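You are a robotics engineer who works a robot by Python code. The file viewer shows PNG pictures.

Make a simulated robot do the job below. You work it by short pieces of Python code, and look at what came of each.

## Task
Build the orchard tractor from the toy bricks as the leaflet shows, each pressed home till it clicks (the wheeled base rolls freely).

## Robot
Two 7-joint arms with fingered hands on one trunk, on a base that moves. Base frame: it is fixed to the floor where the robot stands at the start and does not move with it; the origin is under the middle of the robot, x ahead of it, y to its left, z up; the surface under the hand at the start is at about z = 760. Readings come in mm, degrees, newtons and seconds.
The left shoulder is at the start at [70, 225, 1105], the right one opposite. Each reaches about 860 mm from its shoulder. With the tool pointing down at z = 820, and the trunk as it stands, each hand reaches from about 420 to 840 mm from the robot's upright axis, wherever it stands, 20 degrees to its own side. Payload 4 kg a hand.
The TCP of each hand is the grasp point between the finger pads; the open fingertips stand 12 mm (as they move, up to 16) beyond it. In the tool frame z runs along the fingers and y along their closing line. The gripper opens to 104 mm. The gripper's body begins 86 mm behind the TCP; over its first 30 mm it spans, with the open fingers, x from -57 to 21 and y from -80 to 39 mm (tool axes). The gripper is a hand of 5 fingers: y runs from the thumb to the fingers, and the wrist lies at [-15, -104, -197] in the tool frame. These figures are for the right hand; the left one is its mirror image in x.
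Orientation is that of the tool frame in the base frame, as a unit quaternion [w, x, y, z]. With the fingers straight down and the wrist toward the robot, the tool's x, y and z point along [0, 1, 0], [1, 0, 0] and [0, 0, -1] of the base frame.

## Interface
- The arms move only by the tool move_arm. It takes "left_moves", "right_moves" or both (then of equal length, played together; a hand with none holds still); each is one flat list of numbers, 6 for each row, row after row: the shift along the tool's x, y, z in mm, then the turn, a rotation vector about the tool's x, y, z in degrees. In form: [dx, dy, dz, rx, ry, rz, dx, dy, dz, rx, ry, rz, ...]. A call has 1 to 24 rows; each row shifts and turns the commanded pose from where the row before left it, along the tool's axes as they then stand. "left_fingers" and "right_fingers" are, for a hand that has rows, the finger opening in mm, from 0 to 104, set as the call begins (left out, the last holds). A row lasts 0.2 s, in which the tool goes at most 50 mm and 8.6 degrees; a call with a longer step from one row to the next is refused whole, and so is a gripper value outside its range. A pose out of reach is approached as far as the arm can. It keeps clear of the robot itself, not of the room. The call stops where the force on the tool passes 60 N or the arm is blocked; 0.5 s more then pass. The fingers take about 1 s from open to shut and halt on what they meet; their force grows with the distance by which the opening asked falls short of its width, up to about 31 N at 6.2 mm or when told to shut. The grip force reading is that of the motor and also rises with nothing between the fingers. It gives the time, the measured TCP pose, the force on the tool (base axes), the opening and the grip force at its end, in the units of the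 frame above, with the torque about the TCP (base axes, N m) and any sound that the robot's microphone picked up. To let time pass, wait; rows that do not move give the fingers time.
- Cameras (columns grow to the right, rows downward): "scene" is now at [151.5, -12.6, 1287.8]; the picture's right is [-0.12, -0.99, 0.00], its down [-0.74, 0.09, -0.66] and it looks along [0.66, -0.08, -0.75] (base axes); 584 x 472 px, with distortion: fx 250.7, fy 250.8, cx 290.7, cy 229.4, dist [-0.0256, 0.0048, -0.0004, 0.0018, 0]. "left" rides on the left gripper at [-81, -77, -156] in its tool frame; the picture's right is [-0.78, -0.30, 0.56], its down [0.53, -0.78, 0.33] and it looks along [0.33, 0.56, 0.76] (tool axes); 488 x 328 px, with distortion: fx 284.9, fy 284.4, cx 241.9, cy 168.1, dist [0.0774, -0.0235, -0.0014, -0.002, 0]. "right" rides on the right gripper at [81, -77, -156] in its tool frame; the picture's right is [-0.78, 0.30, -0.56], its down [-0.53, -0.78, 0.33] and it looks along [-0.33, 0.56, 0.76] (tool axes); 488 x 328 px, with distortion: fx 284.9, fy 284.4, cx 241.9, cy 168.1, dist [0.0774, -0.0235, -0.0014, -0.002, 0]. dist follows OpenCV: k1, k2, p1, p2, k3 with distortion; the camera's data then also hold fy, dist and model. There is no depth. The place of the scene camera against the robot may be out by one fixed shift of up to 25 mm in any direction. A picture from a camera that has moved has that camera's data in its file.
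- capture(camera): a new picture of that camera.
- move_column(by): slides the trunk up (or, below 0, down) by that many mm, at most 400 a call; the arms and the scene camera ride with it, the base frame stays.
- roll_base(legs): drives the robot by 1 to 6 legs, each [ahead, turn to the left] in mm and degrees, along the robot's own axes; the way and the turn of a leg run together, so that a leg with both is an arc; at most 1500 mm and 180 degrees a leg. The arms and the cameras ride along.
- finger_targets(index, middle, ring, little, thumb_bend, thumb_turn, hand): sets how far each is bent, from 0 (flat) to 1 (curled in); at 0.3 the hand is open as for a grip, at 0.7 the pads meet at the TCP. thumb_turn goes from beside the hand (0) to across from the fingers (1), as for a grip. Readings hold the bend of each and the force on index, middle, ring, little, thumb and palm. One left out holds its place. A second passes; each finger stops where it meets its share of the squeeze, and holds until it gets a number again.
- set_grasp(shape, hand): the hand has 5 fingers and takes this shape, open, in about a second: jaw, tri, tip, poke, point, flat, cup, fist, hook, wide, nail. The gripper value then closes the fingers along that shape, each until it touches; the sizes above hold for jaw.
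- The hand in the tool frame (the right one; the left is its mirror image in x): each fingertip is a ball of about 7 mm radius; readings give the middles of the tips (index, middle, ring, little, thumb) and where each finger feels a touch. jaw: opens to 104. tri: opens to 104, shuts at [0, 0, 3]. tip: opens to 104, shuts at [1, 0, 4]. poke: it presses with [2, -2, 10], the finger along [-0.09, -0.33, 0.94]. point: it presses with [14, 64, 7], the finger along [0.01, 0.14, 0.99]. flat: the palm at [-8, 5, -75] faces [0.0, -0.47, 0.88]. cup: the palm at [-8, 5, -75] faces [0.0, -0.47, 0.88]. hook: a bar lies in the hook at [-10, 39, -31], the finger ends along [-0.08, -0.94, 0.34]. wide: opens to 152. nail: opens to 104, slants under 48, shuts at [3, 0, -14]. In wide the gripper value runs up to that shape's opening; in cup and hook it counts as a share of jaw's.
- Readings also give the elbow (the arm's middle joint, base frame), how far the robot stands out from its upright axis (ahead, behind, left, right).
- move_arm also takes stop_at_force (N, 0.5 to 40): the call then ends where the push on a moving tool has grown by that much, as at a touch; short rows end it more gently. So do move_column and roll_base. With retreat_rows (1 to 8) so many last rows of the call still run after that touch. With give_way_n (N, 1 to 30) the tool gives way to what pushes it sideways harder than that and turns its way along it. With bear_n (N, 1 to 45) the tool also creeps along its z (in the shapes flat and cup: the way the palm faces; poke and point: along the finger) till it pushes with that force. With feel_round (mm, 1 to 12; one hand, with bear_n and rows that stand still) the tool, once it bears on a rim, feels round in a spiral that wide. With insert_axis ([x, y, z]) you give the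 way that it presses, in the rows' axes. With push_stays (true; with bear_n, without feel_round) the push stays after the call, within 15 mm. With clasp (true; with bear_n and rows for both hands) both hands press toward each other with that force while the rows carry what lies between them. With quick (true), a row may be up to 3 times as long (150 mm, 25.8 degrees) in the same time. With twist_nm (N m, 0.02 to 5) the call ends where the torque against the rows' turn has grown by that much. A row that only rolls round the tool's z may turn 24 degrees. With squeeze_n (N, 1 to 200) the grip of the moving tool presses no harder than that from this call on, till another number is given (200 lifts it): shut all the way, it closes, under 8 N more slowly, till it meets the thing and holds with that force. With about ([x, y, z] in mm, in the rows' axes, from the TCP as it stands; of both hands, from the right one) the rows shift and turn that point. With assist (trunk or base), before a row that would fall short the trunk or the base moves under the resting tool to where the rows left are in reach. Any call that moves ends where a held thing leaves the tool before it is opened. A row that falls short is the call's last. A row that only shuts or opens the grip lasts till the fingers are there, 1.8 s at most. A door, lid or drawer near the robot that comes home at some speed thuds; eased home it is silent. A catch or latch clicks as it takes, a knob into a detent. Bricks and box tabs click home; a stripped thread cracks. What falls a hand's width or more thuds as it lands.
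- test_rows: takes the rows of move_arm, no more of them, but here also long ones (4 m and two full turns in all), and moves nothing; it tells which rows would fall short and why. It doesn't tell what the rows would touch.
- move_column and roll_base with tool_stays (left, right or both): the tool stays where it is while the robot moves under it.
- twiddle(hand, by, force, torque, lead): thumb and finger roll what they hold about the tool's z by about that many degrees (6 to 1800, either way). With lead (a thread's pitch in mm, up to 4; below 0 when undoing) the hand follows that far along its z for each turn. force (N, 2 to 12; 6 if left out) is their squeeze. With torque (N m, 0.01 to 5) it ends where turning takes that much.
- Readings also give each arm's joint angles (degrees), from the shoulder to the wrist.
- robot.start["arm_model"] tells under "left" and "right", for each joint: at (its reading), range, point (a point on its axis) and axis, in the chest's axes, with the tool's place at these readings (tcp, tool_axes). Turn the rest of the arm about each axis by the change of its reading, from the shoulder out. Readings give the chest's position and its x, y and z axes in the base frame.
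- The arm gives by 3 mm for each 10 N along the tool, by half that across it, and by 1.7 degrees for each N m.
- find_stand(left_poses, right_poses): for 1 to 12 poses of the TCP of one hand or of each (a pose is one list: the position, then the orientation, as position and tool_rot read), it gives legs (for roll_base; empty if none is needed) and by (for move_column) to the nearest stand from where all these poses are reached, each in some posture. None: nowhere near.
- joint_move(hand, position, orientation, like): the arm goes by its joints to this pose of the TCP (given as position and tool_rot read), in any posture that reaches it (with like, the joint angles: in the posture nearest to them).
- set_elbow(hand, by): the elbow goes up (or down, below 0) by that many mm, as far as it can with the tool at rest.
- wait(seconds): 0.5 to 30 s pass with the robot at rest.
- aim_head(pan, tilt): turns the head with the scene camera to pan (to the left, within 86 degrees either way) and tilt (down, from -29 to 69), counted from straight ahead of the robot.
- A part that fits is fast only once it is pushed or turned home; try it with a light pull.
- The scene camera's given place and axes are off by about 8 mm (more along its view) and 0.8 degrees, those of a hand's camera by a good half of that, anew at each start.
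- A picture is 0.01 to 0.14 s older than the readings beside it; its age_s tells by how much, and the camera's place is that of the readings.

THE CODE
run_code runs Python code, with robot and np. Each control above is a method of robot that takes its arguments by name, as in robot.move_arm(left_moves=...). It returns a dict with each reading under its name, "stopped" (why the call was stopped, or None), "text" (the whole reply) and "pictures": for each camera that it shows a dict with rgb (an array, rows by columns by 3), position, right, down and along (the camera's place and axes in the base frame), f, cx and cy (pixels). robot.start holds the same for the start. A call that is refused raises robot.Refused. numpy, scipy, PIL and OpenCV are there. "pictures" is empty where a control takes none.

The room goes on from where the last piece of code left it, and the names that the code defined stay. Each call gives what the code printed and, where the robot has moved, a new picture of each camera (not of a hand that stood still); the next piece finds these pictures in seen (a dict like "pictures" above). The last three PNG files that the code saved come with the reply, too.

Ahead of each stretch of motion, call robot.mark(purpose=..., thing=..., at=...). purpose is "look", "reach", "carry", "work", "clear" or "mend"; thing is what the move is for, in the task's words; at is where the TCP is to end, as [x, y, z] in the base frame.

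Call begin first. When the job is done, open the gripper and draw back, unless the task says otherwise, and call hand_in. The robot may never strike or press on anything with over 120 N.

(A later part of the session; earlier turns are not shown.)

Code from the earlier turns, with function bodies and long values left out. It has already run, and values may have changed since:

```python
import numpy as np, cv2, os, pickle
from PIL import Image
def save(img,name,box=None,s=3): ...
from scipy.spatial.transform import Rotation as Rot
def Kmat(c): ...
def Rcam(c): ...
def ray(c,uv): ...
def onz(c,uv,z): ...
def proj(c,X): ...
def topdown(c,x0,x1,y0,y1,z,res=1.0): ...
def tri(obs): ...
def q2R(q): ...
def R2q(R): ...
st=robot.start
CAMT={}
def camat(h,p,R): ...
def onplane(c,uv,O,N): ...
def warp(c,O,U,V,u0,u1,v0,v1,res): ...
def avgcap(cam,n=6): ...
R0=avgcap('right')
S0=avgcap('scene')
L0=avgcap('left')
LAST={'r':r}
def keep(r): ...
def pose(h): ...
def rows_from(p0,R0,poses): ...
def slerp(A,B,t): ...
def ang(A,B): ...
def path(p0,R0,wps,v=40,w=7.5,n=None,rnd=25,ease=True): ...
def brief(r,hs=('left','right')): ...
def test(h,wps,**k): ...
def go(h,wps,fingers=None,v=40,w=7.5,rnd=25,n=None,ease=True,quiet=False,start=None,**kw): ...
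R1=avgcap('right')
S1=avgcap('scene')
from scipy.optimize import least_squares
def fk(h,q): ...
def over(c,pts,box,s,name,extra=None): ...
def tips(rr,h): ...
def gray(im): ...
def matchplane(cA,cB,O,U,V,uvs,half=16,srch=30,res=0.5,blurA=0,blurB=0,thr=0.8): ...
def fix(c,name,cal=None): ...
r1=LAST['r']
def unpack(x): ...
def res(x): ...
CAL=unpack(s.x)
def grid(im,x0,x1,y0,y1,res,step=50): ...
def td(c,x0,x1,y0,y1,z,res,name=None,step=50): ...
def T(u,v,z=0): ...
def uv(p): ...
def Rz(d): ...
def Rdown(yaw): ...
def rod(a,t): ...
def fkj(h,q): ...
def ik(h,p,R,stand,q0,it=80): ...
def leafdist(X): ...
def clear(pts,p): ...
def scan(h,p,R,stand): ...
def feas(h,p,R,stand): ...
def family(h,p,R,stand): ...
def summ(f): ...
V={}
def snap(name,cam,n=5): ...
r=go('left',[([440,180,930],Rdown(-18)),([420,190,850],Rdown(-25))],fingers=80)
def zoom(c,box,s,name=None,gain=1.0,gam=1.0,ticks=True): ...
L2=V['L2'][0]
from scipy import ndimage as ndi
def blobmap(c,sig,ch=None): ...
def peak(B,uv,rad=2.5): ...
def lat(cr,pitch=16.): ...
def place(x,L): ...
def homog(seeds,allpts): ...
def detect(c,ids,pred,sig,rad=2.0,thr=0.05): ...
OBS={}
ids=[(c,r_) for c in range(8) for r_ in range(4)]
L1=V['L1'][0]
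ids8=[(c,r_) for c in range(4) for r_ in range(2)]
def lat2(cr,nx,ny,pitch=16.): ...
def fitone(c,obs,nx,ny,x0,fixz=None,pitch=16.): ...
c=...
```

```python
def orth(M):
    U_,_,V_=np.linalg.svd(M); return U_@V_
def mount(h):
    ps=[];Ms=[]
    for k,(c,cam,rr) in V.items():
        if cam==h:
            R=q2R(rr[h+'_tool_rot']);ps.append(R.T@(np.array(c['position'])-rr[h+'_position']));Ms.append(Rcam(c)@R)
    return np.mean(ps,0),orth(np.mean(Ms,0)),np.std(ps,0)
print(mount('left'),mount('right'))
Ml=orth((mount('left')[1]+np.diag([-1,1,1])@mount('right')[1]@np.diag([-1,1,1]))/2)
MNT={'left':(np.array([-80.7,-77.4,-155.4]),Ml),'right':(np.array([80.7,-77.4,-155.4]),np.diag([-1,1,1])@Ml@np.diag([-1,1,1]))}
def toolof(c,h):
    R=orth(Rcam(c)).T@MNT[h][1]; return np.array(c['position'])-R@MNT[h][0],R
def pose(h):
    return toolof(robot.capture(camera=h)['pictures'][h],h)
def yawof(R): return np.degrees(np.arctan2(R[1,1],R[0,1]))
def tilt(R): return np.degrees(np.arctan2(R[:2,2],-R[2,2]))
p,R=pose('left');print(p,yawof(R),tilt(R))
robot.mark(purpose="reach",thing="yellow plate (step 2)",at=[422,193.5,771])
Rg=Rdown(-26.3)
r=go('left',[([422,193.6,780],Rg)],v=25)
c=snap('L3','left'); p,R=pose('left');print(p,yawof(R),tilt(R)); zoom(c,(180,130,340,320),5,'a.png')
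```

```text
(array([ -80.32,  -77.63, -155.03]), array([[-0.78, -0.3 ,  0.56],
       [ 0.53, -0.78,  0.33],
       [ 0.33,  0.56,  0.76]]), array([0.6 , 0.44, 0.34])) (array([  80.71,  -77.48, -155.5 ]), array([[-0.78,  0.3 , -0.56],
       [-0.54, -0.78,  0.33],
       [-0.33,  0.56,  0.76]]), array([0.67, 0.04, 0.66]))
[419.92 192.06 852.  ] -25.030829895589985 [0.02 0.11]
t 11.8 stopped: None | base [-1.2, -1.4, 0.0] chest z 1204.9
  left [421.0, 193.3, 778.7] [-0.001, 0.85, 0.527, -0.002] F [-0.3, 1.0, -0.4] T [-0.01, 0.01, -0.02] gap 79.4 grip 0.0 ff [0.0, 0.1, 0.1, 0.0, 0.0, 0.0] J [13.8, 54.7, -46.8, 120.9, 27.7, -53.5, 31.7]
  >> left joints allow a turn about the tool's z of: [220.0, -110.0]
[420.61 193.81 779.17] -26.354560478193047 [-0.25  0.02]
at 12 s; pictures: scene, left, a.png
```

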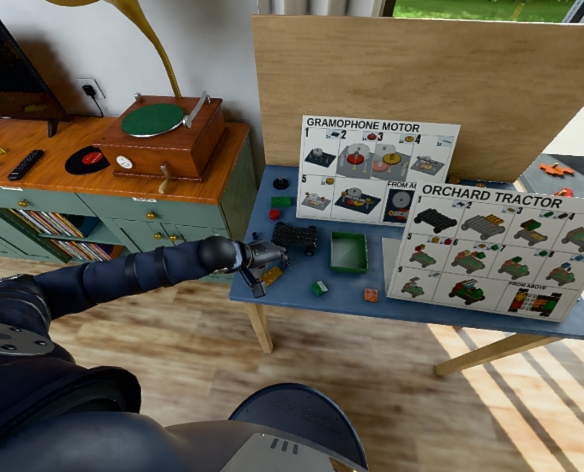

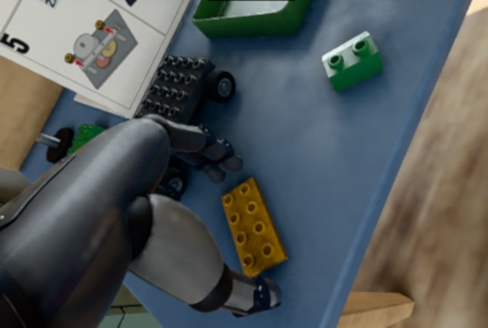

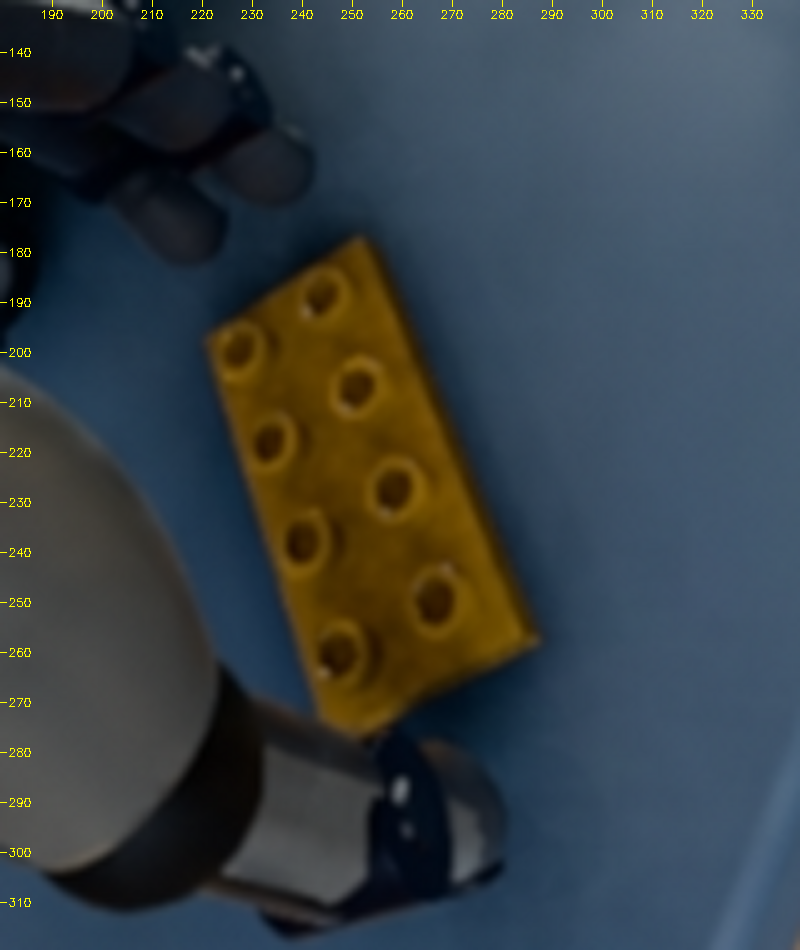

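```python
def track(name,key,nx,ny,x0,ids=None,sig=None,rad=3.0,thr=0.05,fixz=None,store=True,it=2):
    c,cam,rr=V[name];cf=fix(c,cam);x=np.array(x0,float)
    if ids is None: ids=[(a,b) for a in range(nx) for b in range(ny)]
    if sig is None: sig=1.85*285/np.linalg.norm(x[:3]-cf['position'])
    for i in range(it):
        o=detect(c,ids,proj(cf,place(x,lat2(ids,nx,ny))),sig,rad if i==0 else 1.5,thr)
        x,e=fitone(cf,o,nx,ny,x,fixz)
    if store: OBS[name,key]=o
    return x,round(e,2),len(o)
print(track('L3','yp',4,2,[422.4,193.8,769.7,-26.3]))
print(track('L3','veh',8,4,[556,172,796,-79.3],ids=[(a,b) for a in (4,5,6,7) for b in range(4)]))
c=fix(V['L3'][0],'left');p,R=toolof(V['L3'][0],'left')
def wire(im,c,X,box,s,col=(255,0,0),closed=False):
    q=(proj(c,X)-np.array(box[:2])+.5)*s
    cv2.polylines(im,[np.round(q*16).astype(np.int32)],closed,col,1,cv2.LINE_AA,4)
def circ(cen,r,a=(1,0,0),b=(0,1,0),n=32): t=np.linspace(0,2*np.pi,n); return np.array(cen)+r*(np.cos(t)[:,None]*np.array(a)+np.sin(t)[:,None]*np.array(b))
def drawtips(im,c,p,R,ft,box,s):
    for f in ft:
        X=p+R@np.array(f);d=X-c['position'];d/=np.linalg.norm(d);a=np.cross(d,[0,0,1]);a/=np.linalg.norm(a);wire(im,c,circ(X,7,a,np.cross(d,a)),box,s,(0,255,255))
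def drawbrick(im,c,x,nx,ny,h,box,s,sh=3.4,col=(255,0,0),R=None,rnd=False):
    R=Rz(x[3]) if R is None else R
    f=lambda L:np.array(L)@R.T+np.array(x[:3])
    a,b=nx*8-.1,ny*8-.1
    for z in(-sh,-sh-h): wire(im,c,f(circ((0,0,z),a) if rnd else [(a,b,z),(-a,b,z),(-a,-b,z),(a,-b,z)]),box,s,col,True)
    if not rnd:
        for i in(a,-a):
            for j in (b,-b): wire(im,c,f([(i,j,-sh),(i,j,-sh-h)]),box,s,col)
    for L in lat2([(i,j) for i in range(nx) for j in range(ny)],nx,ny): wire(im,c,f(circ(L,4.8)),box,s,col)
box=(190,140,310,320);im=zoom(c,box,7,gain=1.5,gam=0.8)
x=track('L3','yp',4,2,[422.4,193.8,769.7,-26.3])[0]
drawbrick(im,c,x,4,2,6.4,box,7);drawtips(im,c,p,R,np.array(LAST['r']['left_fingertips'])[[0,1,4]],box,7);Image.fromarray(im).save('a.png')
```

```text
(array([422.37, 194.37, 770.31, -26.59]), np.float64(0.29), 8)
(array([555.65, 172.37, 797.48, -79.47]), np.float64(0.32), 16)
at 12 s; pictures: a.png
```

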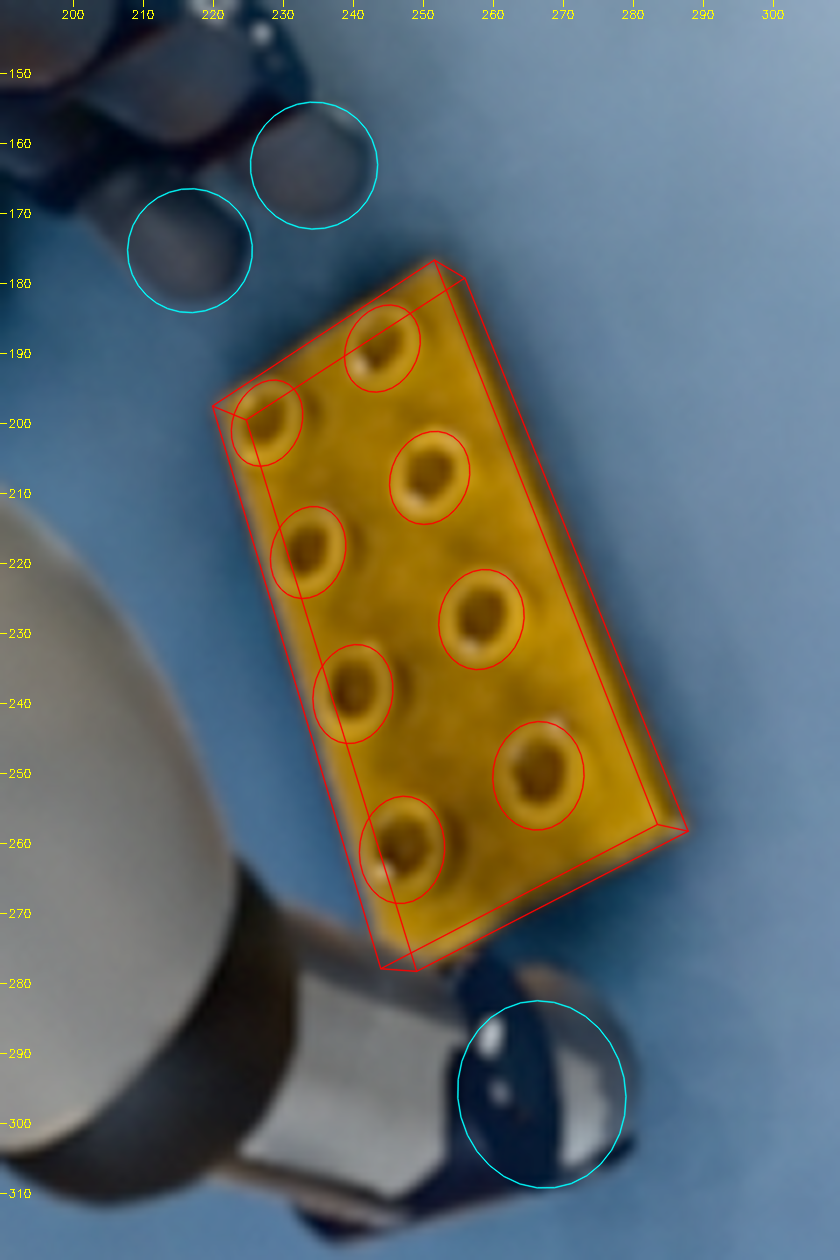

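```python
Rg=Rdown(-26.5)
r=go('left',[([422.3,194.2,767],Rg)],v=2,ease=False,stop_at_force=2.5)
p,R=pose('left');print(p,yawof(R),tilt(R)); print(r['left_fingertips']); print(r['text'])
```

```text
t 13.5 stopped: stopped in row 6 (left hand): the force on the tool changed by as much as was asked; the commanded pose now lies on the row's line, as far along as the tool got | base [-1.2, -1.4, 0.0] chest z 1204.9
  left [422.4, 194.0, 772.8] [0.0, 0.85, 0.527, -0.001] F [0.5, 1.1, 0.5] T [-0.01, -0.01, 0.0] gap 79.3 grip 0.1 ff [0.0, 0.7, 0.1, 0.0, 0.1, 0.1] J [13.5, 54.1, -47.0, 119.8, 26.7, -52.5, 31.5]
  >> left joints allow a turn about the tool's z of: [220.0, -110.0]
  >> stopped in row 6 (left hand): the force on the tool changed by as much as was asked; the commanded pose now lies on the row's line, as far along as the tool got
[422.65 192.2  771.91] -26.365812432679206 [0.14 0.1 ]
[[-8.8, 47.2, 4.3], [9.1, 47.1, 3.9], [25.2, -6.8, -54.9], [37.0, -8.3, -61.9], [0.4, -48.1, 3.1]]
t: 13.5
left_position: [422.4, 194.0, 772.8]
left_tool_rot: [0.0, 0.85, 0.527, -0.001]
left_wrist_force: [0.5, 1.1, 0.5]
left_torque: [-0.01, -0.01, 0.0]
left_finger_gap: 79.3
left_gripper_force: 0.1
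left_shape: tri
left_bend: [0.39, 0.39, 0.95, 0.96, 0.4, 0.99]
left_finger forces: [0.0, 0.7, 0.1, 0.0, 0.1, 0.1]
left_fingertips: [[-8.8, 47.2, 4.3], [9.1, 47.1, 3.9], [25.2, -6.8, -54.9], [37.0, -8.3, -61.9], [0.4, -48.1, 3.1]]
left_touch: [-, [12.5, 48.1, 12.4], -, -, -]
left_joint angles: [13.5, 54.1, -47.0, 119.8, 26.7, -52.5, 31.5]
left_elbow: [130.3, 486.7, 1009.5]
right_position: [509.9, -531.2, 1003.8]
right_tool_rot: [-0.094, 0.624, 0.663, 0.403]
right_wrist_force: [-0.5, 0.2, -0.5]
right_torque: [0.0, -0.02, 0.0]
right_finger_gap: 103.8
right_gripper_force: 0.0
right_shape: jaw
right_bend: [0.3, 0.3, 0.3, 0.3, 0.3, 0.97]
right_finger forces: [0.1, 0.0, 0.1, 0.0, 0.0, 0.1]
right_fingertips: [[5.8, 58.4, 2.8], [-10.6, 58.9, 4.0], [-28.0, 58.8, 0.4], [-44.2, 57.3, -19.4], [0.0, -59.0, 1.8]]
right_joint angles: [10.1, 44.1, 38.2, 75.7, 94.7, -77.2, -22.0]
right_elbow: [124.7, -464.5, 981.1]
left joints allow a turn about the tool's z of: [220.0, -110.0]
trunk travel left (down, up): [-699.0, 241.0]
robot x, y, heading: [-1.2, -1.4, 0.0]
stands out: [579.0, 270.0, 562.0, 724.0]
chest position: [0.2, 1.3, 1204.9]
chest axes: [[1.0, 0.0, 0.0], [0.0, 1.0, 0.0001], [0.0, -0.0001, 1.0]]
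head pan, tilt: [20.0, 52.1]
stopped in row 6 (left hand): the force on the tool changed by as much as was asked; the commanded pose now lies on the row's line, as far along as the tool got
at 14 s; pictures: scene, left
```

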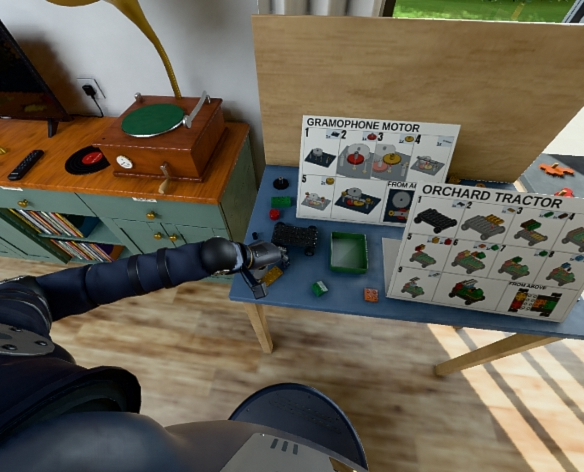

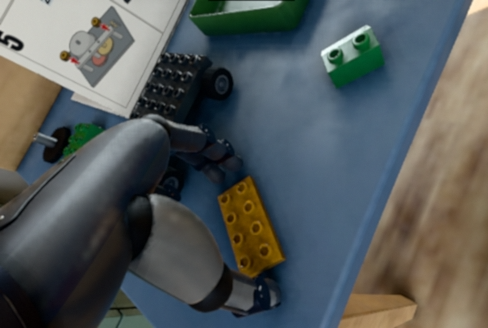

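```python
c=snap('L4','left')
print(track('L4','yp',4,2,[422.4,193.8,769.7,-26.3]))
print(track('L4','veh',8,4,[556,172,796,-79.3],ids=[(a,b) for a in (4,5,6,7) for b in range(4)]))
for k in ('L0','L1','L2','L3','L4'):
    c,_,rr=V[k];p,R=toolof(c,'left');a,A,_=fk('left',rr['left_joint angles']);a=a+rr['chest position']
    print(k,p-rr['left_position'],a-rr['left_position'],yawof(R),yawof(q2R(rr['left_tool_rot'])),yawof(A),tilt(R),tilt(q2R(rr['left_tool_rot'])))
```

```text
(array([422.2 , 192.79, 769.77, -26.33]), np.float64(0.24), 8)
(array([555.48, 170.62, 796.58, -79.18]), np.float64(0.27), 16)
L0 [-0.28  0.85  0.14] [-1.36  2.   -1.34] -0.004890405029021661 0.0 -0.06794978657946608 [-0.03  0.06] [0. 0.]
L1 [ 0.14  1.24 -0.6 ] [1.22 2.13 1.01] 0.14081096333669657 0.0 0.04942206604924773 [0.01 0.05] [0. 0.]
L2 [-0.88  0.26 -0.4 ] [-0.15  1.67  0.8 ] -25.030829895589985 -25.066401093285887 -25.048369355619986 [0.02 0.11] [0. 0.]
L3 [-0.39  0.51  0.47] [-0.27  1.83  0.26] -26.354560478193047 -26.40243016268277 -26.415355206303463 [-0.25  0.02] [-0.26 -0.02]
L4 [ 0.25 -1.8  -0.89] [1.1  0.97 0.32] -26.365812432679206 -26.402225659175556 -26.433161569367666 [0.14 0.1 ] [-0.1  -0.06]
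at 14 s; pictures: none, as the robot has not moved
```

```python
def pose(h):
    p,R=toolof(robot.capture(camera=h)['pictures'][h],h); r=LAST['r']
    return (p+np.array(r[h+'_position']))/2, slerp(R,q2R(r[h+'_tool_rot']),0.5)
r=keep(robot.move_arm(left_moves=[0,0,-0.6,0,0,0]+[0]*6*3,left_fingers=50,squeeze_n=18)); brief(r,('left',)); print(r['left_fingertips'],r.get('left_touch'))
c=snap('L5','left'); print(track('L5','yp',4,2,[422.4,193.8,769.7,-26.3])); zoom(c,(180,130,340,320),5,'a.png',gain=1.5,gam=.8)
```

```text
t 14.9 stopped: None | base [-1.2, -1.4, 0.0] chest z 1204.9
  left [422.4, 193.0, 773.5] [0.0, 0.85, 0.527, -0.001] F [-0.4, -0.7, 2.0] T [0.02, 0.02, -0.04] gap 55.6 grip 5.1 ff [1.8, 2.2, 0.0, 0.0, 3.3, 0.1] J [13.6, 54.1, -46.9, 120.0, 27.0, -52.8, 31.5]
  >> left joints allow a turn about the tool's z of: [220.0, -110.0]
[[-7.8, 35.4, 3.9], [7.6, 35.6, 4.3], [24.8, -6.0, -58.7], [36.5, -7.4, -65.2], [-0.1, -34.6, 2.5]] [[-7.9, 31.8, 7.8], [8.2, 31.0, 8.2], None, None, [-0.8, -32.4, 7.2]]
(array([423.  , 193.37, 769.69, -26.32]), np.float64(0.27), 8)
at 15 s; pictures: scene, left, a.png
```

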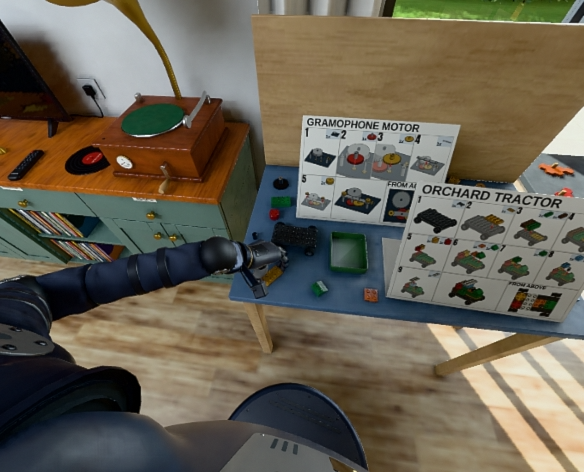

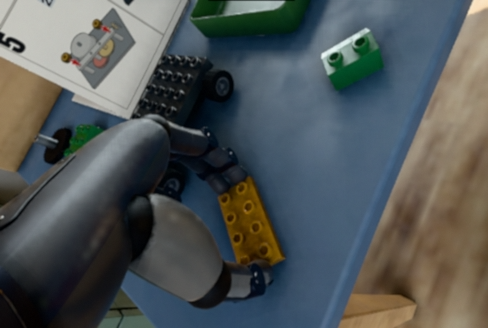

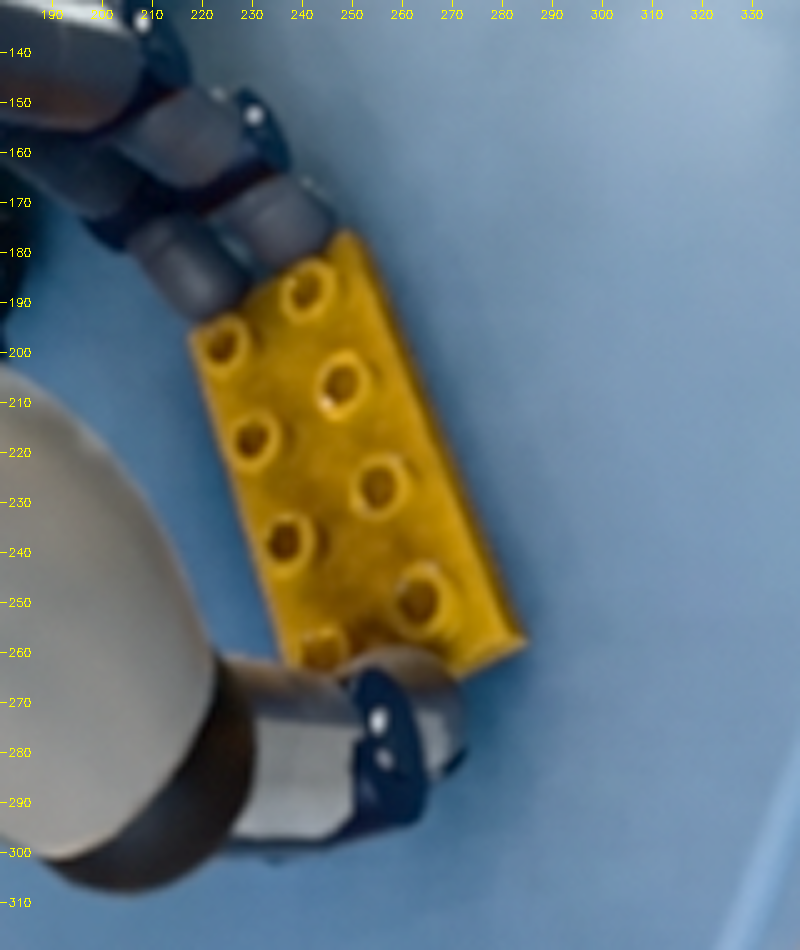

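```python
robot.mark(purpose="carry",thing="yellow plate (step 2)",at=[562,141,815])
r=keep(robot.move_arm(left_moves=[0,0,-2,0,0,0, 0,0,-5,0,0,0, 0,0,-8,0,0,0, 0,0,-8,0,0,0])); brief(r,('left',)); print(r['left_fingertips'],r.get('left_touch'))
c=snap('L6','left'); zoom(c,(180,130,340,320),5,'a.png',gain=1.5,gam=.8)
```

```text
t 16.3 stopped: stopped in row 4 (left hand): the held thing left the tool; the commanded pose is now the measured one | base [-1.2, -1.4, 0.0] chest z 1204.9
  left [422.7, 193.6, 789.7] [0.0, 0.85, 0.527, -0.001] F [0.1, -0.9, -0.5] T [0.0, 0.0, 0.02] gap 49.0 grip 0.2 ff [0.0, 0.2, 0.0, 0.0, 0.0, 0.0] J [14.5, 55.2, -46.1, 122.2, 28.7, -54.7, 31.7]
  >> left joints allow a turn about the tool's z of: [220.0, -110.0]
  >> stopped in row 4 (left hand): the held thing left the tool; the commanded pose is now the measured one
[[-8.9, 31.5, 4.3], [9.9, 32.5, 4.2], [24.8, -6.2, -55.8], [37.3, -7.2, -63.8], [-0.3, -33.2, 2.4]] None
at 16 s; pictures: scene, left, a.png
```

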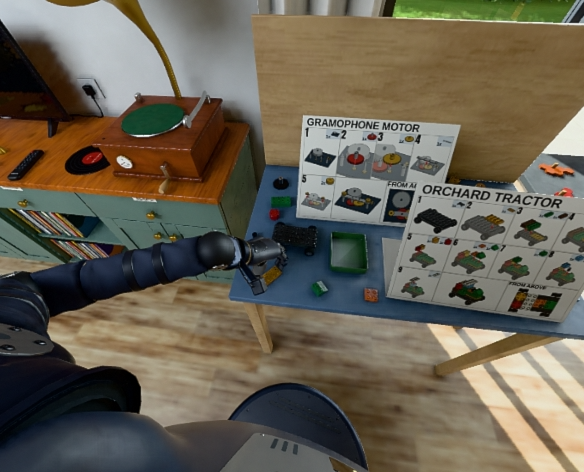

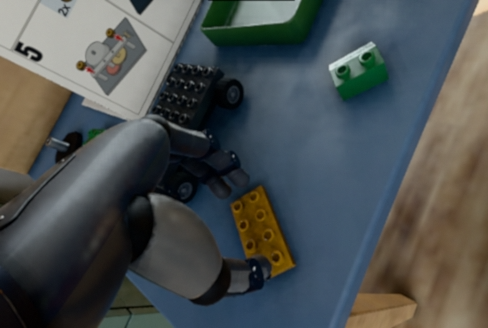

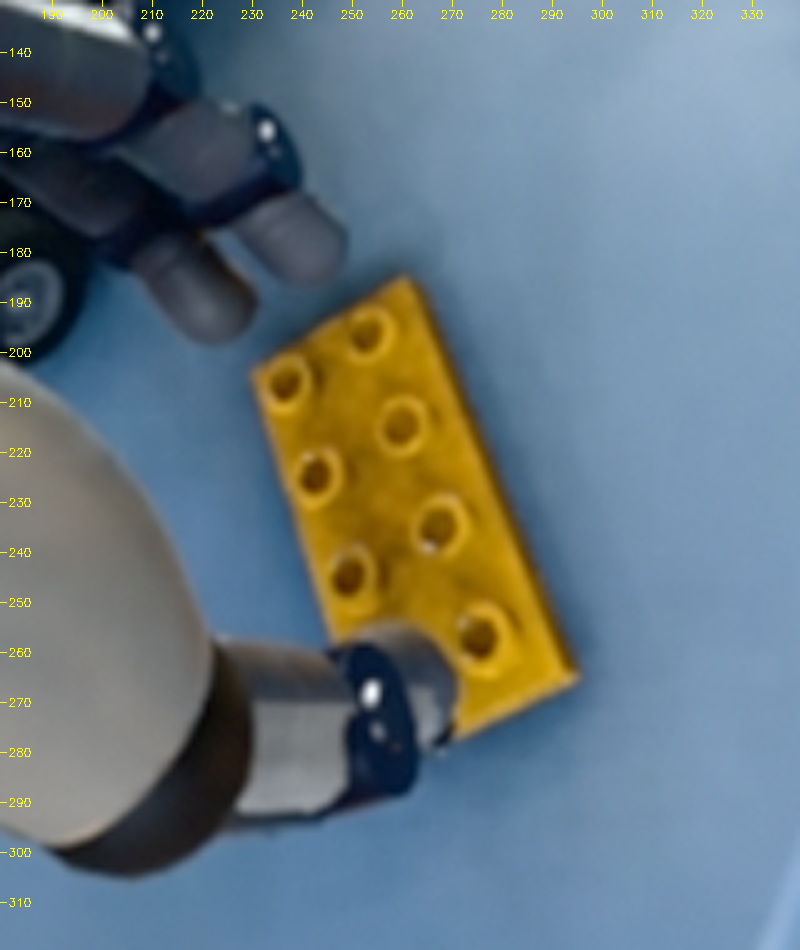

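```python
def Rx(d): return Rot.from_euler('x',d,degrees=True).as_matrix()
def Ry(d): return Rot.from_euler('y',d,degrees=True).as_matrix()
x,e,n=track('L6','yp',4,2,[422.4,193.8,769.7,-26.3],ids=[(0,0),(1,0),(2,0),(3,0),(1,1),(2,1),(3,1)]);print(x,e,n)
robot.mark(purpose="mend",thing="yellow plate (step 2)",at=[422.4,193.8,771])
Rg=Rdown(x[3])@Rx(-1.3)
p,R=pose('left')
r=go('left',[([422.4,193.8,784],Rg)],fingers=76,n=3,ease=False,quiet=True)
r=go('left',[([422.4,193.8,773],Rg)],v=5,ease=False,start=([422.4,193.8,784],Rg))
r=keep(robot.move_arm(left_moves=[0]*6*4,bear_n=5)); brief(r,('left',)); print(r['left_fingertips'],r.get('left_touch'))
```

```text
[421.   195.   771.64 -27.04] 0.25 7
t 18.2 stopped: None | base [-1.2, -1.4, 0.0] chest z 1204.9
  left [421.9, 194.7, 772.4] [0.01, 0.852, 0.523, 0.006] F [0.9, 0.3, -0.1] T [0.0, -0.02, -0.01] gap 76.2 grip 0.1 ff [0.1, 0.0, 0.0, 0.1, 0.0, 0.0] J [12.2, 54.8, -46.5, 120.1, 26.0, -50.4, 31.5]
  >> left joints allow a turn about the tool's z of: [220.0, -110.0]
t 19.5 stopped: None | base [-1.2, -1.4, 0.0] chest z 1204.9
  left [422.6, 193.6, 771.8] [0.007, 0.852, 0.523, 0.005] F [-1.0, 1.0, 5.2] T [0.16, 0.27, -0.03] gap 77.7 grip 0.0 ff [0.0, 0.0, 0.0, 0.1, 5.6, 0.1] J [12.6, 54.5, -46.6, 119.8, 26.4, -50.8, 31.2]
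  >> left joints allow a turn about the tool's z of: [220.0, -110.0]
[[-7.5, 45.3, 4.2], [8.5, 44.6, 4.2], [25.6, -6.8, -55.6], [35.9, -8.4, -62.1], [-0.7, -47.3, 3.5]] [None, None, None, None, [-3.4, -52.7, 11.0]]
at 19 s; pictures: scene, left
```

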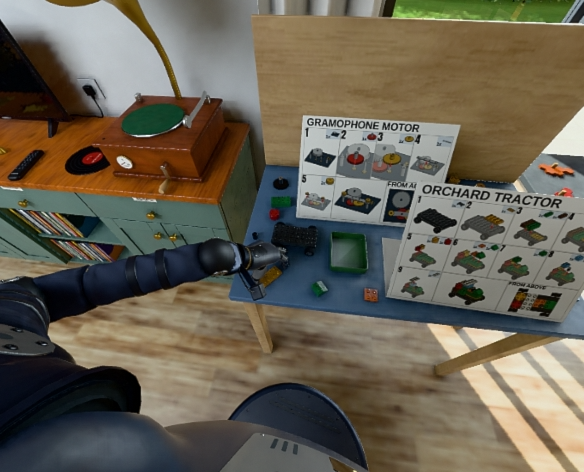

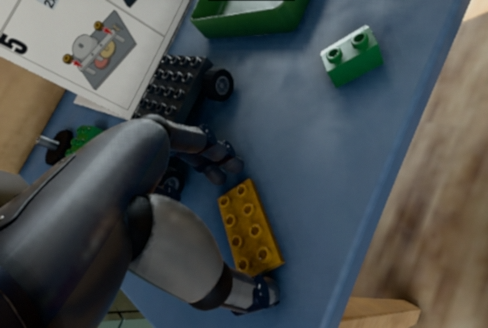

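```python
r=keep(robot.move_arm(left_moves=[0]*6*4,left_fingers=50,squeeze_n=14,bear_n=5)); brief(r,('left',)); print(r['left_fingertips'],r.get('left_touch'))
c=snap('L7','left'); zoom(c,(180,130,340,320),5,'a.png',gain=1.5,gam=.8)
```

```text
t 20.8 stopped: None | base [-1.2, -1.4, 0.0] chest z 1203.5
  left [423.4, 193.2, 772.2] [0.01, 0.852, 0.523, 0.007] F [-1.8, 0.6, 5.5] T [0.0, -0.03, -0.02] gap 56.3 grip 5.3 ff [1.9, 2.3, 0.0, 0.0, 5.4, 0.1] J [12.3, 54.7, -46.5, 120.0, 25.9, -50.5, 31.4]
  >> left joints allow a turn about the tool's z of: [220.0, -110.0]
[[-8.9, 33.3, 4.2], [7.9, 33.0, 4.1], [24.1, -7.1, -60.5], [36.1, -8.7, -66.0], [0.4, -39.3, 2.6]] [[-9.0, 29.2, 7.0], [8.3, 28.7, 6.9], None, None, [0.2, -34.9, 5.9]]
at 21 s; pictures: scene, left, a.png
```

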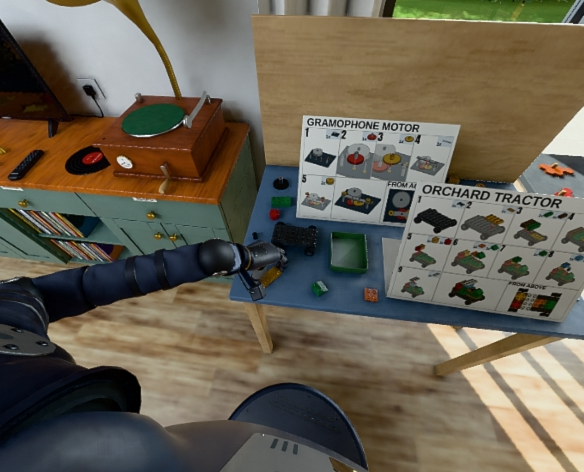

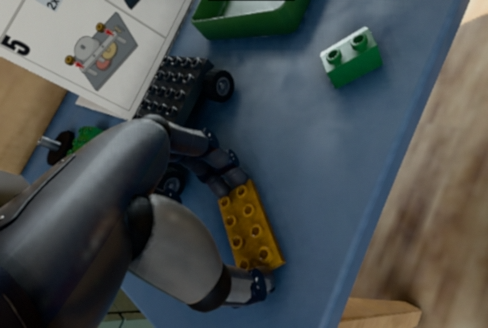

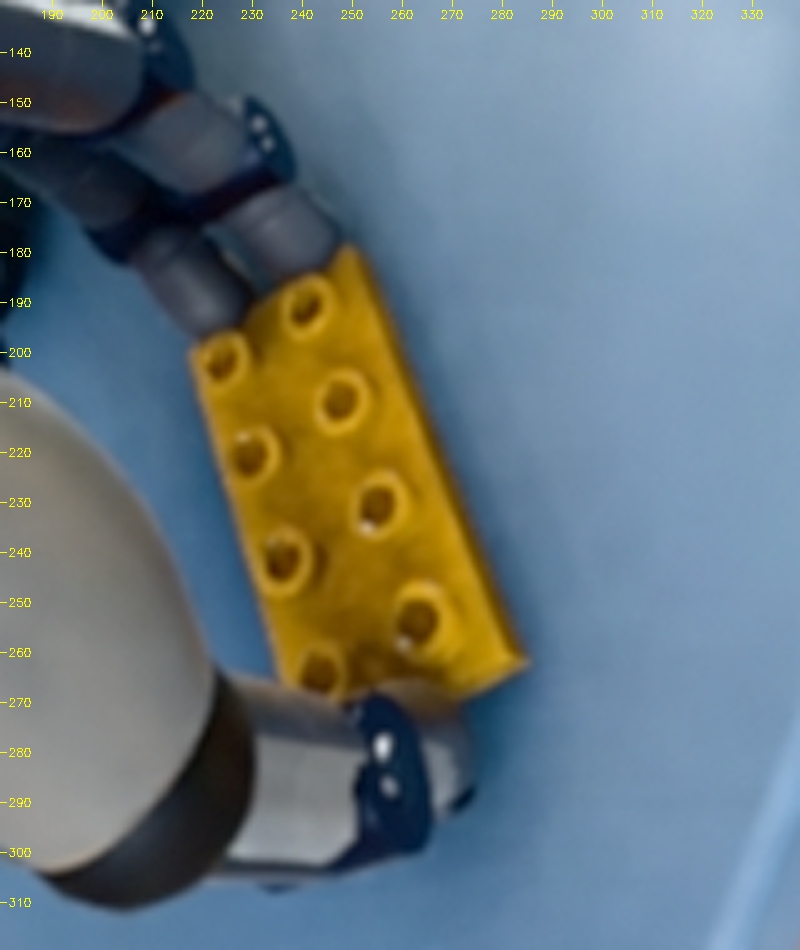

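```python
robot.mark(purpose="carry",thing="yellow plate (step 2)",at=[562,141,815])
r=keep(robot.move_arm(left_moves=[0,0,-2,0,0,0, 0,0,-4,0,0,0, 0,0,-8,0,0,0, 0,0,-8,0,0,0])); brief(r,('left',)); print(r['left_fingertips'],r.get('left_touch'))
c=snap('L8','left'); zoom(c,(180,130,340,320),5,'a.png',gain=1.5,gam=.8)
```

```text
t 22.2 stopped: stopped in row 4 (left hand): the held thing left the tool; the commanded pose is now the measured one | base [-1.2, -1.4, 0.0] chest z 1204.6
  left [424.0, 195.5, 786.1] [0.01, 0.852, 0.523, 0.007] F [0.2, 0.6, -0.7] T [0.01, 0.0, 0.0] gap 49.1 grip 0.0 ff [0.1, 0.0, 0.1, 0.0, 0.0, 0.0] J [13.1, 55.9, -45.7, 121.9, 27.6, -52.0, 31.6]
  >> left joints allow a turn about the tool's z of: [220.0, -110.0]
  >> stopped in row 4 (left hand): the held thing left the tool; the commanded pose is now the measured one
[[-8.4, 32.4, 3.7], [8.7, 31.7, 3.9], [24.8, -5.1, -56.3], [36.6, -8.4, -63.0], [0.7, -33.0, 3.0]] None
at 22 s; pictures: scene, left, a.png
```

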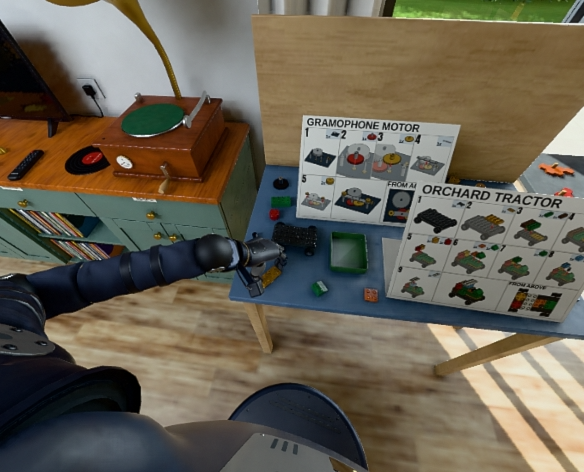

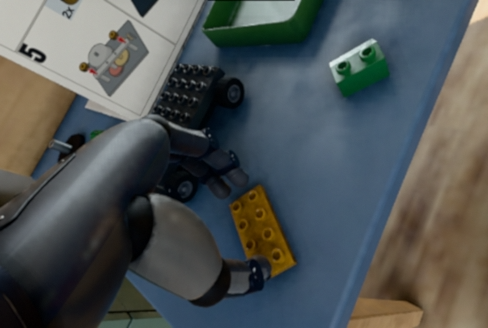

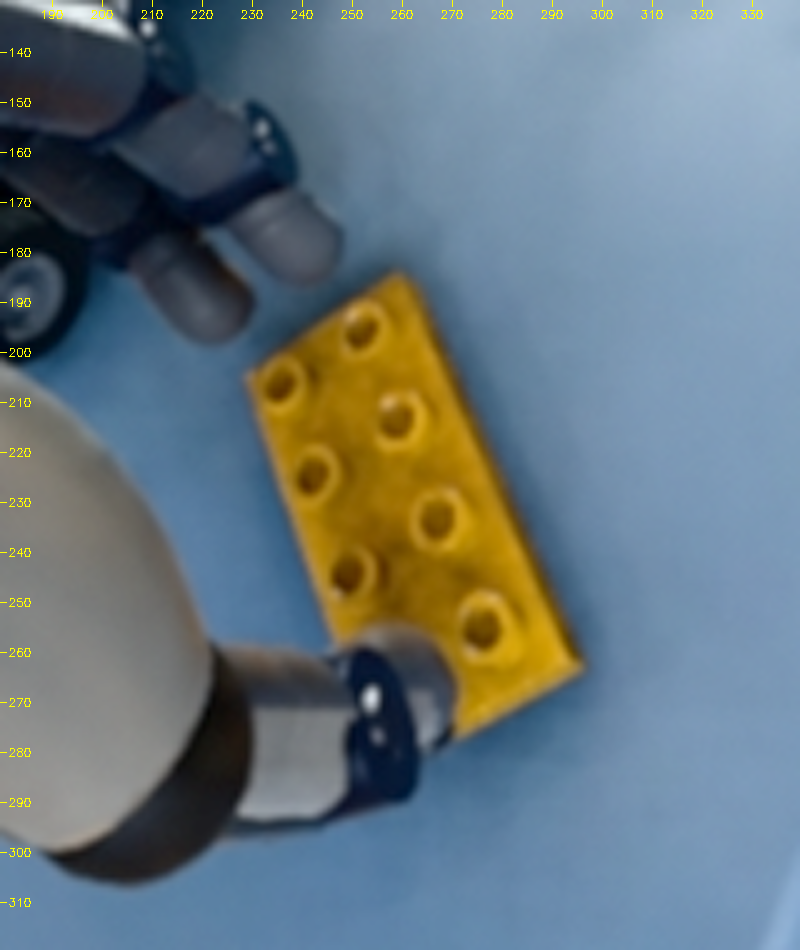

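```python
x,e,n=track('L8','yp',4,2,[422.4,193.8,769.7,-27],ids=[(0,0),(1,0),(2,0),(3,0),(1,1),(2,1),(3,1)],fixz=769.8);print(x,e,n); YP=x
t=test('left',[([x[0],x[1],810],Rdown(x[3]+90)),([x[0],x[1],755],Rdown(x[3]+90)),(T(179,195,830),Rdown(10.7))])
```

```text
Traceback (most recent call last):
  File "code23", line 8, in track
    x,e=fitone(cf,o,nx,ny,x,fixz)
        ~~~~~~^^^^^^^^^^^^^^^^^^^
  File "code21", line 42, in fitone
    s=least_squares(f,np.array(x0,float),loss='soft_l1',f_scale=0.3);x=s.x
  File "code21", line 41, in f
    return (proj(c,place(x,L))-U).ravel()
            ~~~~^^^^^^^^^^^^^^
  File "code3", line 17, in proj
    return uv.reshape(-1,2)
           ^^^^^^^^^^
AttributeError: 'NoneType' object has no attribute 'reshape'
at 22 s; pictures: none, as the robot has not moved
```

```python
def fproj(c,X):
    q=(X-np.array(c['position']))@Rcam(c).T;a=q[...,0]/q[...,2]; b=q[...,1]/q[...,2]
    k1,k2,p1,p2,k3=c['dist']; r2=a*a+b*b; f=1+k1*r2+k2*r2*r2
    return np.stack([(a*f+2*p1*a*b+p2*(r2+2*a*a))*c['f']+c['cx'],(b*f+p1*(r2+2*b*b)+2*p2*a*b)*c['fy']+c['cy']],-1)
def coarse(name,nx,ny,x0,ids=None,rng=7,ryaw=6,sig=None):
    c,cam,rr=V[name];cf=fix(c,cam);x=np.array(x0,float)
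    if ids is None: ids=[(a,b) for a in range(nx) for b in range(ny)]
    if sig is None: sig=1.85*285/np.linalg.norm(x[:3]-cf['position'])
    B=np.clip(blobmap(c,sig),-0.15,0.25);L=lat2(ids,nx,ny);g=np.arange(-rng,rng+.1,.7);D=np.array([(a,b,0) for a in g for b in g]);best=(-9,None)
    for dy in np.arange(-ryaw,ryaw+.1,1.5):
        X=place([*x[:3],x[3]+dy],L)[None]+D[:,None];U=fproj(cf,X)
        s=ndi.map_coordinates(B,[U[...,1],U[...,0]],order=1).mean(1);i=s.argmax()
        if s[i]>best[0]:best=(s[i],np.r_[x[:3]+D[i],x[3]+dy])
    return best[1]
def find(name,key,nx,ny,x0,ids=None,rng=7,ryaw=6,fixz=None,sig=None,thr=0.04):
    return track(name,key,nx,ny,coarse(name,nx,ny,x0,ids,rng,ryaw,sig),ids=ids,fixz=fixz,rad=2.0,sig=sig,thr=thr)
x,e,n=find('L8','yp',4,2,[422.4,193.8,769.7,-27],ids=[(0,0),(1,0),(2,0),(3,0),(1,1),(2,1),(3,1)],fixz=769.8);print(x,e,n); YP=x
t=test('left',[([x[0],x[1],810],Rdown(x[3]+90)),([x[0],x[1],755],Rdown(x[3]+90)),(T(179,195,830),Rdown(10.7))])
```

```text
[420.1  196.89 769.8  -25.14] 0.21 7
every row is in reach
left fingertips at the last pose, as now bent (base frame): [[593.0, 136.0, 826.0], [590.0, 154.0, 827.0], [549.0, 163.0, 887.0], [545.0, 174.0, 894.0], [527.0, 133.0, 827.0]]
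at 22 s; pictures: scene
```

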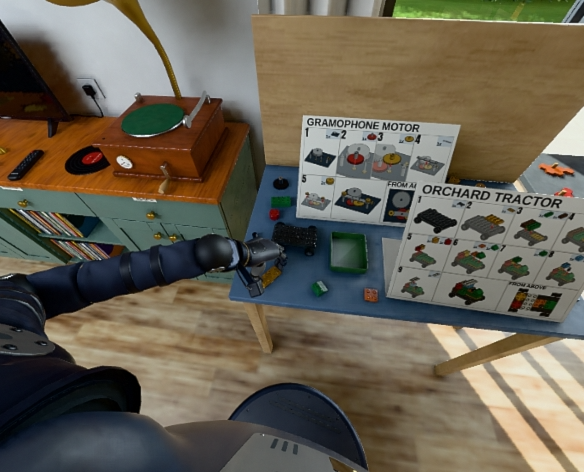

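```python
robot.mark(purpose="mend",thing="yellow plate (step 2)",at=[420,197,758])
r=keep(robot.set_grasp(shape='nail',hand='left')); print(r['left_fingertips'],r['left_position'])
Rg=Rdown(YP[3]+90)
r=go('left',[([421,196,800],Rdown(10)),([YP[0],YP[1],790],Rg)],fingers=43,w=8)
print(r['left_fingertips'],r['left_elbow'],r['left_bend'])
c=snap('L9','left'); zoom(c,(180,130,340,320),5,'a.png',gain=1.5,gam=.8)
```

```text
[[-1.1, 57.0, 3.1], [8.9, -3.0, -42.5], [25.5, -7.5, -55.8], [36.5, -7.3, -61.3], [-0.1, -59.8, 1.4]] [423.9, 195.3, 786.1]
t 26.7 stopped: None | base [-1.2, -1.4, 0.0] chest z 1204.9
  left [419.4, 197.4, 790.9] [0.0, 0.218, 0.976, -0.002] F [0.6, -0.2, 0.7] T [0.01, 0.01, 0.01] gap 43.5 grip 0.0 ff [0.1, 0.1, 0.1, 0.0, 0.0, 0.1] J [6.2, 10.8, -30.7, 114.3, -26.9, -114.9, 83.4]
  >> left joints allow a turn about the tool's z of: [310.0, -20.0]
[[-1.0, 28.6, -13.7], [8.2, -4.2, -46.5], [25.5, -7.5, -55.8], [36.0, -8.2, -61.8], [-1.1, -29.0, -15.4]] [123.2, 278.4, 882.6] [0.63, 0.93, 0.95, 0.96, 0.41, 1.0]
at 27 s; pictures: scene, left, a.png
```

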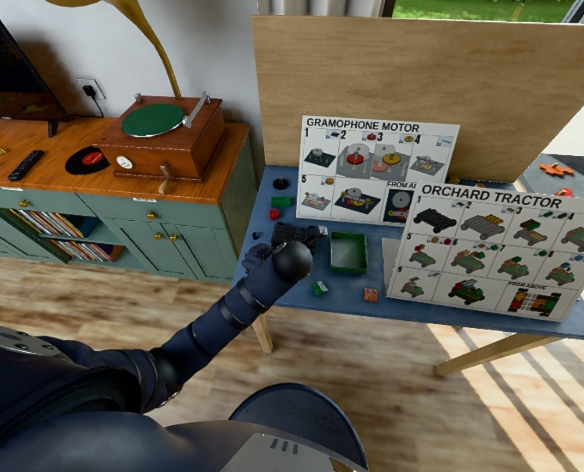

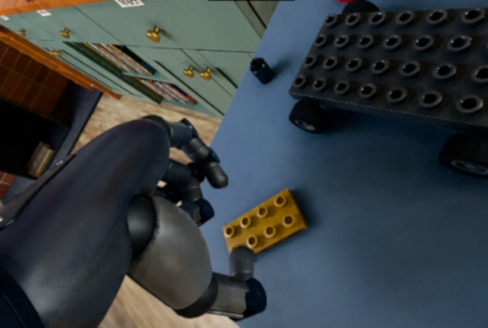

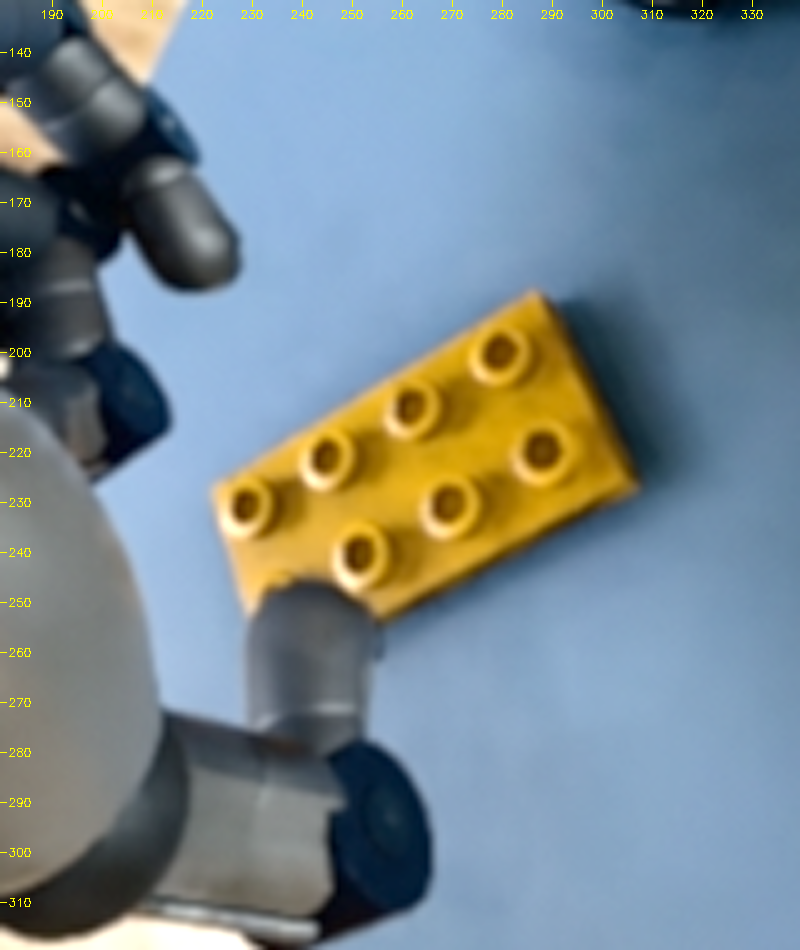

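```python
c=fix(V['L9'][0],'left')
idv=[(a,b) for a in range(7) for b in range(3)]
print(find('L9','veh',8,4,[556,172,796,-79.3],ids=[i for i in idv if (lambda u:8<u[0]<480 and 8<u[1]<320)(proj(c,place([556,172,796,-79.3],lat2([i],8,4)))[0])],rng=5,ryaw=1.5))
print(find('L9','yp2',4,2,YP,ids=[(0,1),(1,1),(2,1),(3,1),(1,0),(2,0),(3,0)]))
print(find('L8','yp2',4,2,YP,ids=[(0,0),(1,0),(2,0),(3,0),(1,1),(2,1),(3,1)]))
print(find('L8','veh',8,4,[556,172,796,-79.3],ids=[(a,b) for a in (4,5,6,7) for b in range(4)],rng=3,ryaw=1.5))
OBJ={'veh':(8,4,[556,172,796,-79.3]),'yp':(4,2,[422.4,193.8,769.7,-26.3]),'yp2':(4,2,list(YP))}
def viewcam(name,calx,dv=np.zeros(6)):
    c,h,rr=V[name];p,R=toolof(c,h);p=(p+np.array(rr[h+'_position']))/2;R=slerp(R,q2R(rr[h+'_tool_rot']),.5)
    p=p+dv[:3];R=Rot.from_rotvec(np.radians(dv[3:])).as_matrix()@R
    d=dict(c);d['position']=p+R@MNT[h][0];d['right'],d['down'],d['along']=MNT[h][1]@R.T
    return fix(d,h,{h:calx})
def BA(h,keys,prior,psd,freepitch=True):
    views=sorted({k[0] for k in keys});objs=sorted({k[1] for k in keys})
    base={v:viewcam(v,np.zeros(6)) for v in views}
    x0=np.r_[prior,16.0,np.concatenate([OBJ[o][2] for o in objs]),np.zeros(6*len(views))]
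    tools={v:toolof(base[v],h) for v in views}
    def f(x):
        out=[];off=7+4*len(objs);cams={}
        for i,v in enumerate(views):
            dv=x[off+6*i:off+6*i+6];p,R=tools[v];p=p+dv[:3];R=Rot.from_rotvec(np.radians(dv[3:])).as_matrix()@R
            d=dict(base[v]);d['position']=p+R@MNT[h][0];d['right'],d['down'],d['along']=MNT[h][1]@R.T;cams[v]=fix(d,h,{h:x[:6]})
            out.append(dv/[.45,.45,.45,.08,.08,.08])
        for v,o in keys:
            ob=OBS[v,o];j=objs.index(o);nx,ny,_=OBJ[o]
            out.append(((fproj(cams[v],place(x[7+4*j:11+4*j],lat2([k[0] for k in ob],nx,ny,x[6])))-np.array([k[1] for k in ob]))/0.25).ravel())
        out.append((x[:6]-prior)/psd);out.append([(x[6]-16)/(0.2 if freepitch else 0.001)])
        return np.concatenate(out)
    s=least_squares(f,x0,loss='soft_l1');sd=np.sqrt(np.diag(np.linalg.inv(s.jac.T@s.jac)))
    print('cost',s.cost,len(s.fun),'cal',s.x[:6],'sd',sd[:6],'pitch',s.x[6],sd[6])
    for j,o in enumerate(objs):print(o,s.x[7+4*j:11+4*j])
    return s.x
keys=[k for k in OBS if k[0]!='L5' and k[0]!='L6']
print(keys,CAL['left'])
xb=BA('left',keys,CAL['left'].copy(),np.array([2,2,2.5,.35,.35,.3]))
```

```text
(array([556.77, 174.71, 795.17, -79.62]), np.float64(0.42), 19)
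(array([421.47, 198.7 , 770.57, -25.17]), np.float64(0.08), 7)
(array([420.28, 196.94, 769.48, -25.19]), np.float64(0.23), 7)
(array([554.27, 172.05, 796.47, -79.39]), np.float64(0.34), 16)
[('L2', 'veh'), ('L1', 'veh'), ('L0', 'veh'), ('L2', 'yp'), ('L3', 'yp'), ('L3', 'veh'), ('L4', 'yp'), ('L4', 'veh'), ('L8', 'yp'), ('L9', 'veh'), ('L9', 'yp2'), ('L8', 'yp2'), ('L8', 'veh')] [ 1.49 -1.11 -4.71  0.05  0.11 -0.08]
cost 185.53781490995354 415 cal [ 1.32  0.96 -4.86 -0.05  0.38  0.27] sd [1.38 1.04 1.87 0.14 0.16 0.14] pitch 15.977064120550306 0.032945793829706735
veh [554.29 172.5  794.86 -79.64]
yp [420.65 195.93 768.92 -26.68]
yp2 [419.21 196.05 770.95 -25.11]
at 27 s; pictures: none, as the robot has not moved
```

```python
del OBS['L8','yp']
keys=[k for k in OBS if k[0]!='L5' and k[0]!='L6']
CAL0={k:v.copy() for k,v in CAL.items()}
xb=BA('left',keys,CAL0['left'].copy(),np.array([2,2,2.5,.35,.35,.3]))
CAL['left']=xb[:6].copy()
def cam(name): return viewcam(name,CAL[V[name][1]])
c=cam('L9');x,e=fitone(c,OBS['L9','veh'],8,4,[556,172,796,-79.3]);print(x,e)
box=(270,0,488,150);im=zoom(c,box,6,gain=2.2,gam=.7);drawbrick(im,c,x,8,4,6.4,box,6)
for o in OBS['L9','veh']: cv2.circle(im,tuple(np.round((o[1]-box[:2]+.5)*6).astype(int).tolist()),2,(0,255,0),-1)
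Image.fromarray(im).save('a.png')
for k in ('L2','L3','L4'):print(k,fitone(cam(k),OBS[k,'yp'],4,2,[422,194,770,-26]),fitone(cam(k),OBS[k,'veh'],8,4,[556,172,796,-79]))
for k in ('L8','L9'):print(k,fitone(cam(k),OBS[k,'yp2'],4,2,[422,194,770,-26]),fitone(cam(k),OBS[k,'veh'],8,4,[556,172,796,-79]))
```

```text
cost 120.2966467937873 401 cal [ 1.56 -0.33 -5.13 -0.17  0.18  0.18] sd [1.35 0.96 1.8  0.13 0.14 0.13] pitch 15.99321167093029 0.03183815791432732
veh [554.83 172.8  795.75 -79.59]
yp [421.25 195.26 769.61 -26.63]
yp2 [419.29 197.71 770.6  -25.33]
[555.12 173.12 793.74 -79.67] 0.37764916251910224
L2 (array([421.57, 195.2 , 769.43, -26.53]), np.float64(0.10710943210816572)) (array([555.09, 172.77, 795.8 , -79.66]), np.float64(0.16234497289332606))
L3 (array([421.54, 195.36, 769.71, -26.84]), np.float64(0.3019256289145495)) (array([555.11, 172.9 , 796.18, -79.64]), np.float64(0.2964994989177065))
L4 (array([421.15, 194.95, 769.71, -26.58]), np.float64(0.2535730668799211)) (array([554.86, 172.33, 795.66, -79.36]), np.float64(0.24743633948926466))
L8 (array([419.93, 198.17, 769.37, -25.4 ]), np.float64(0.2381596551970243)) (array([554.34, 172.77, 795.68, -79.62]), np.float64(0.3080572148983549))
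L9 (array([419.57, 197.19, 770.08, -25.4 ]), np.float64(0.08522999059993333)) (array([555.12, 173.12, 793.74, -79.67]), np.float64(0.37764916225935025))
at 27 s; pictures: a.png
```

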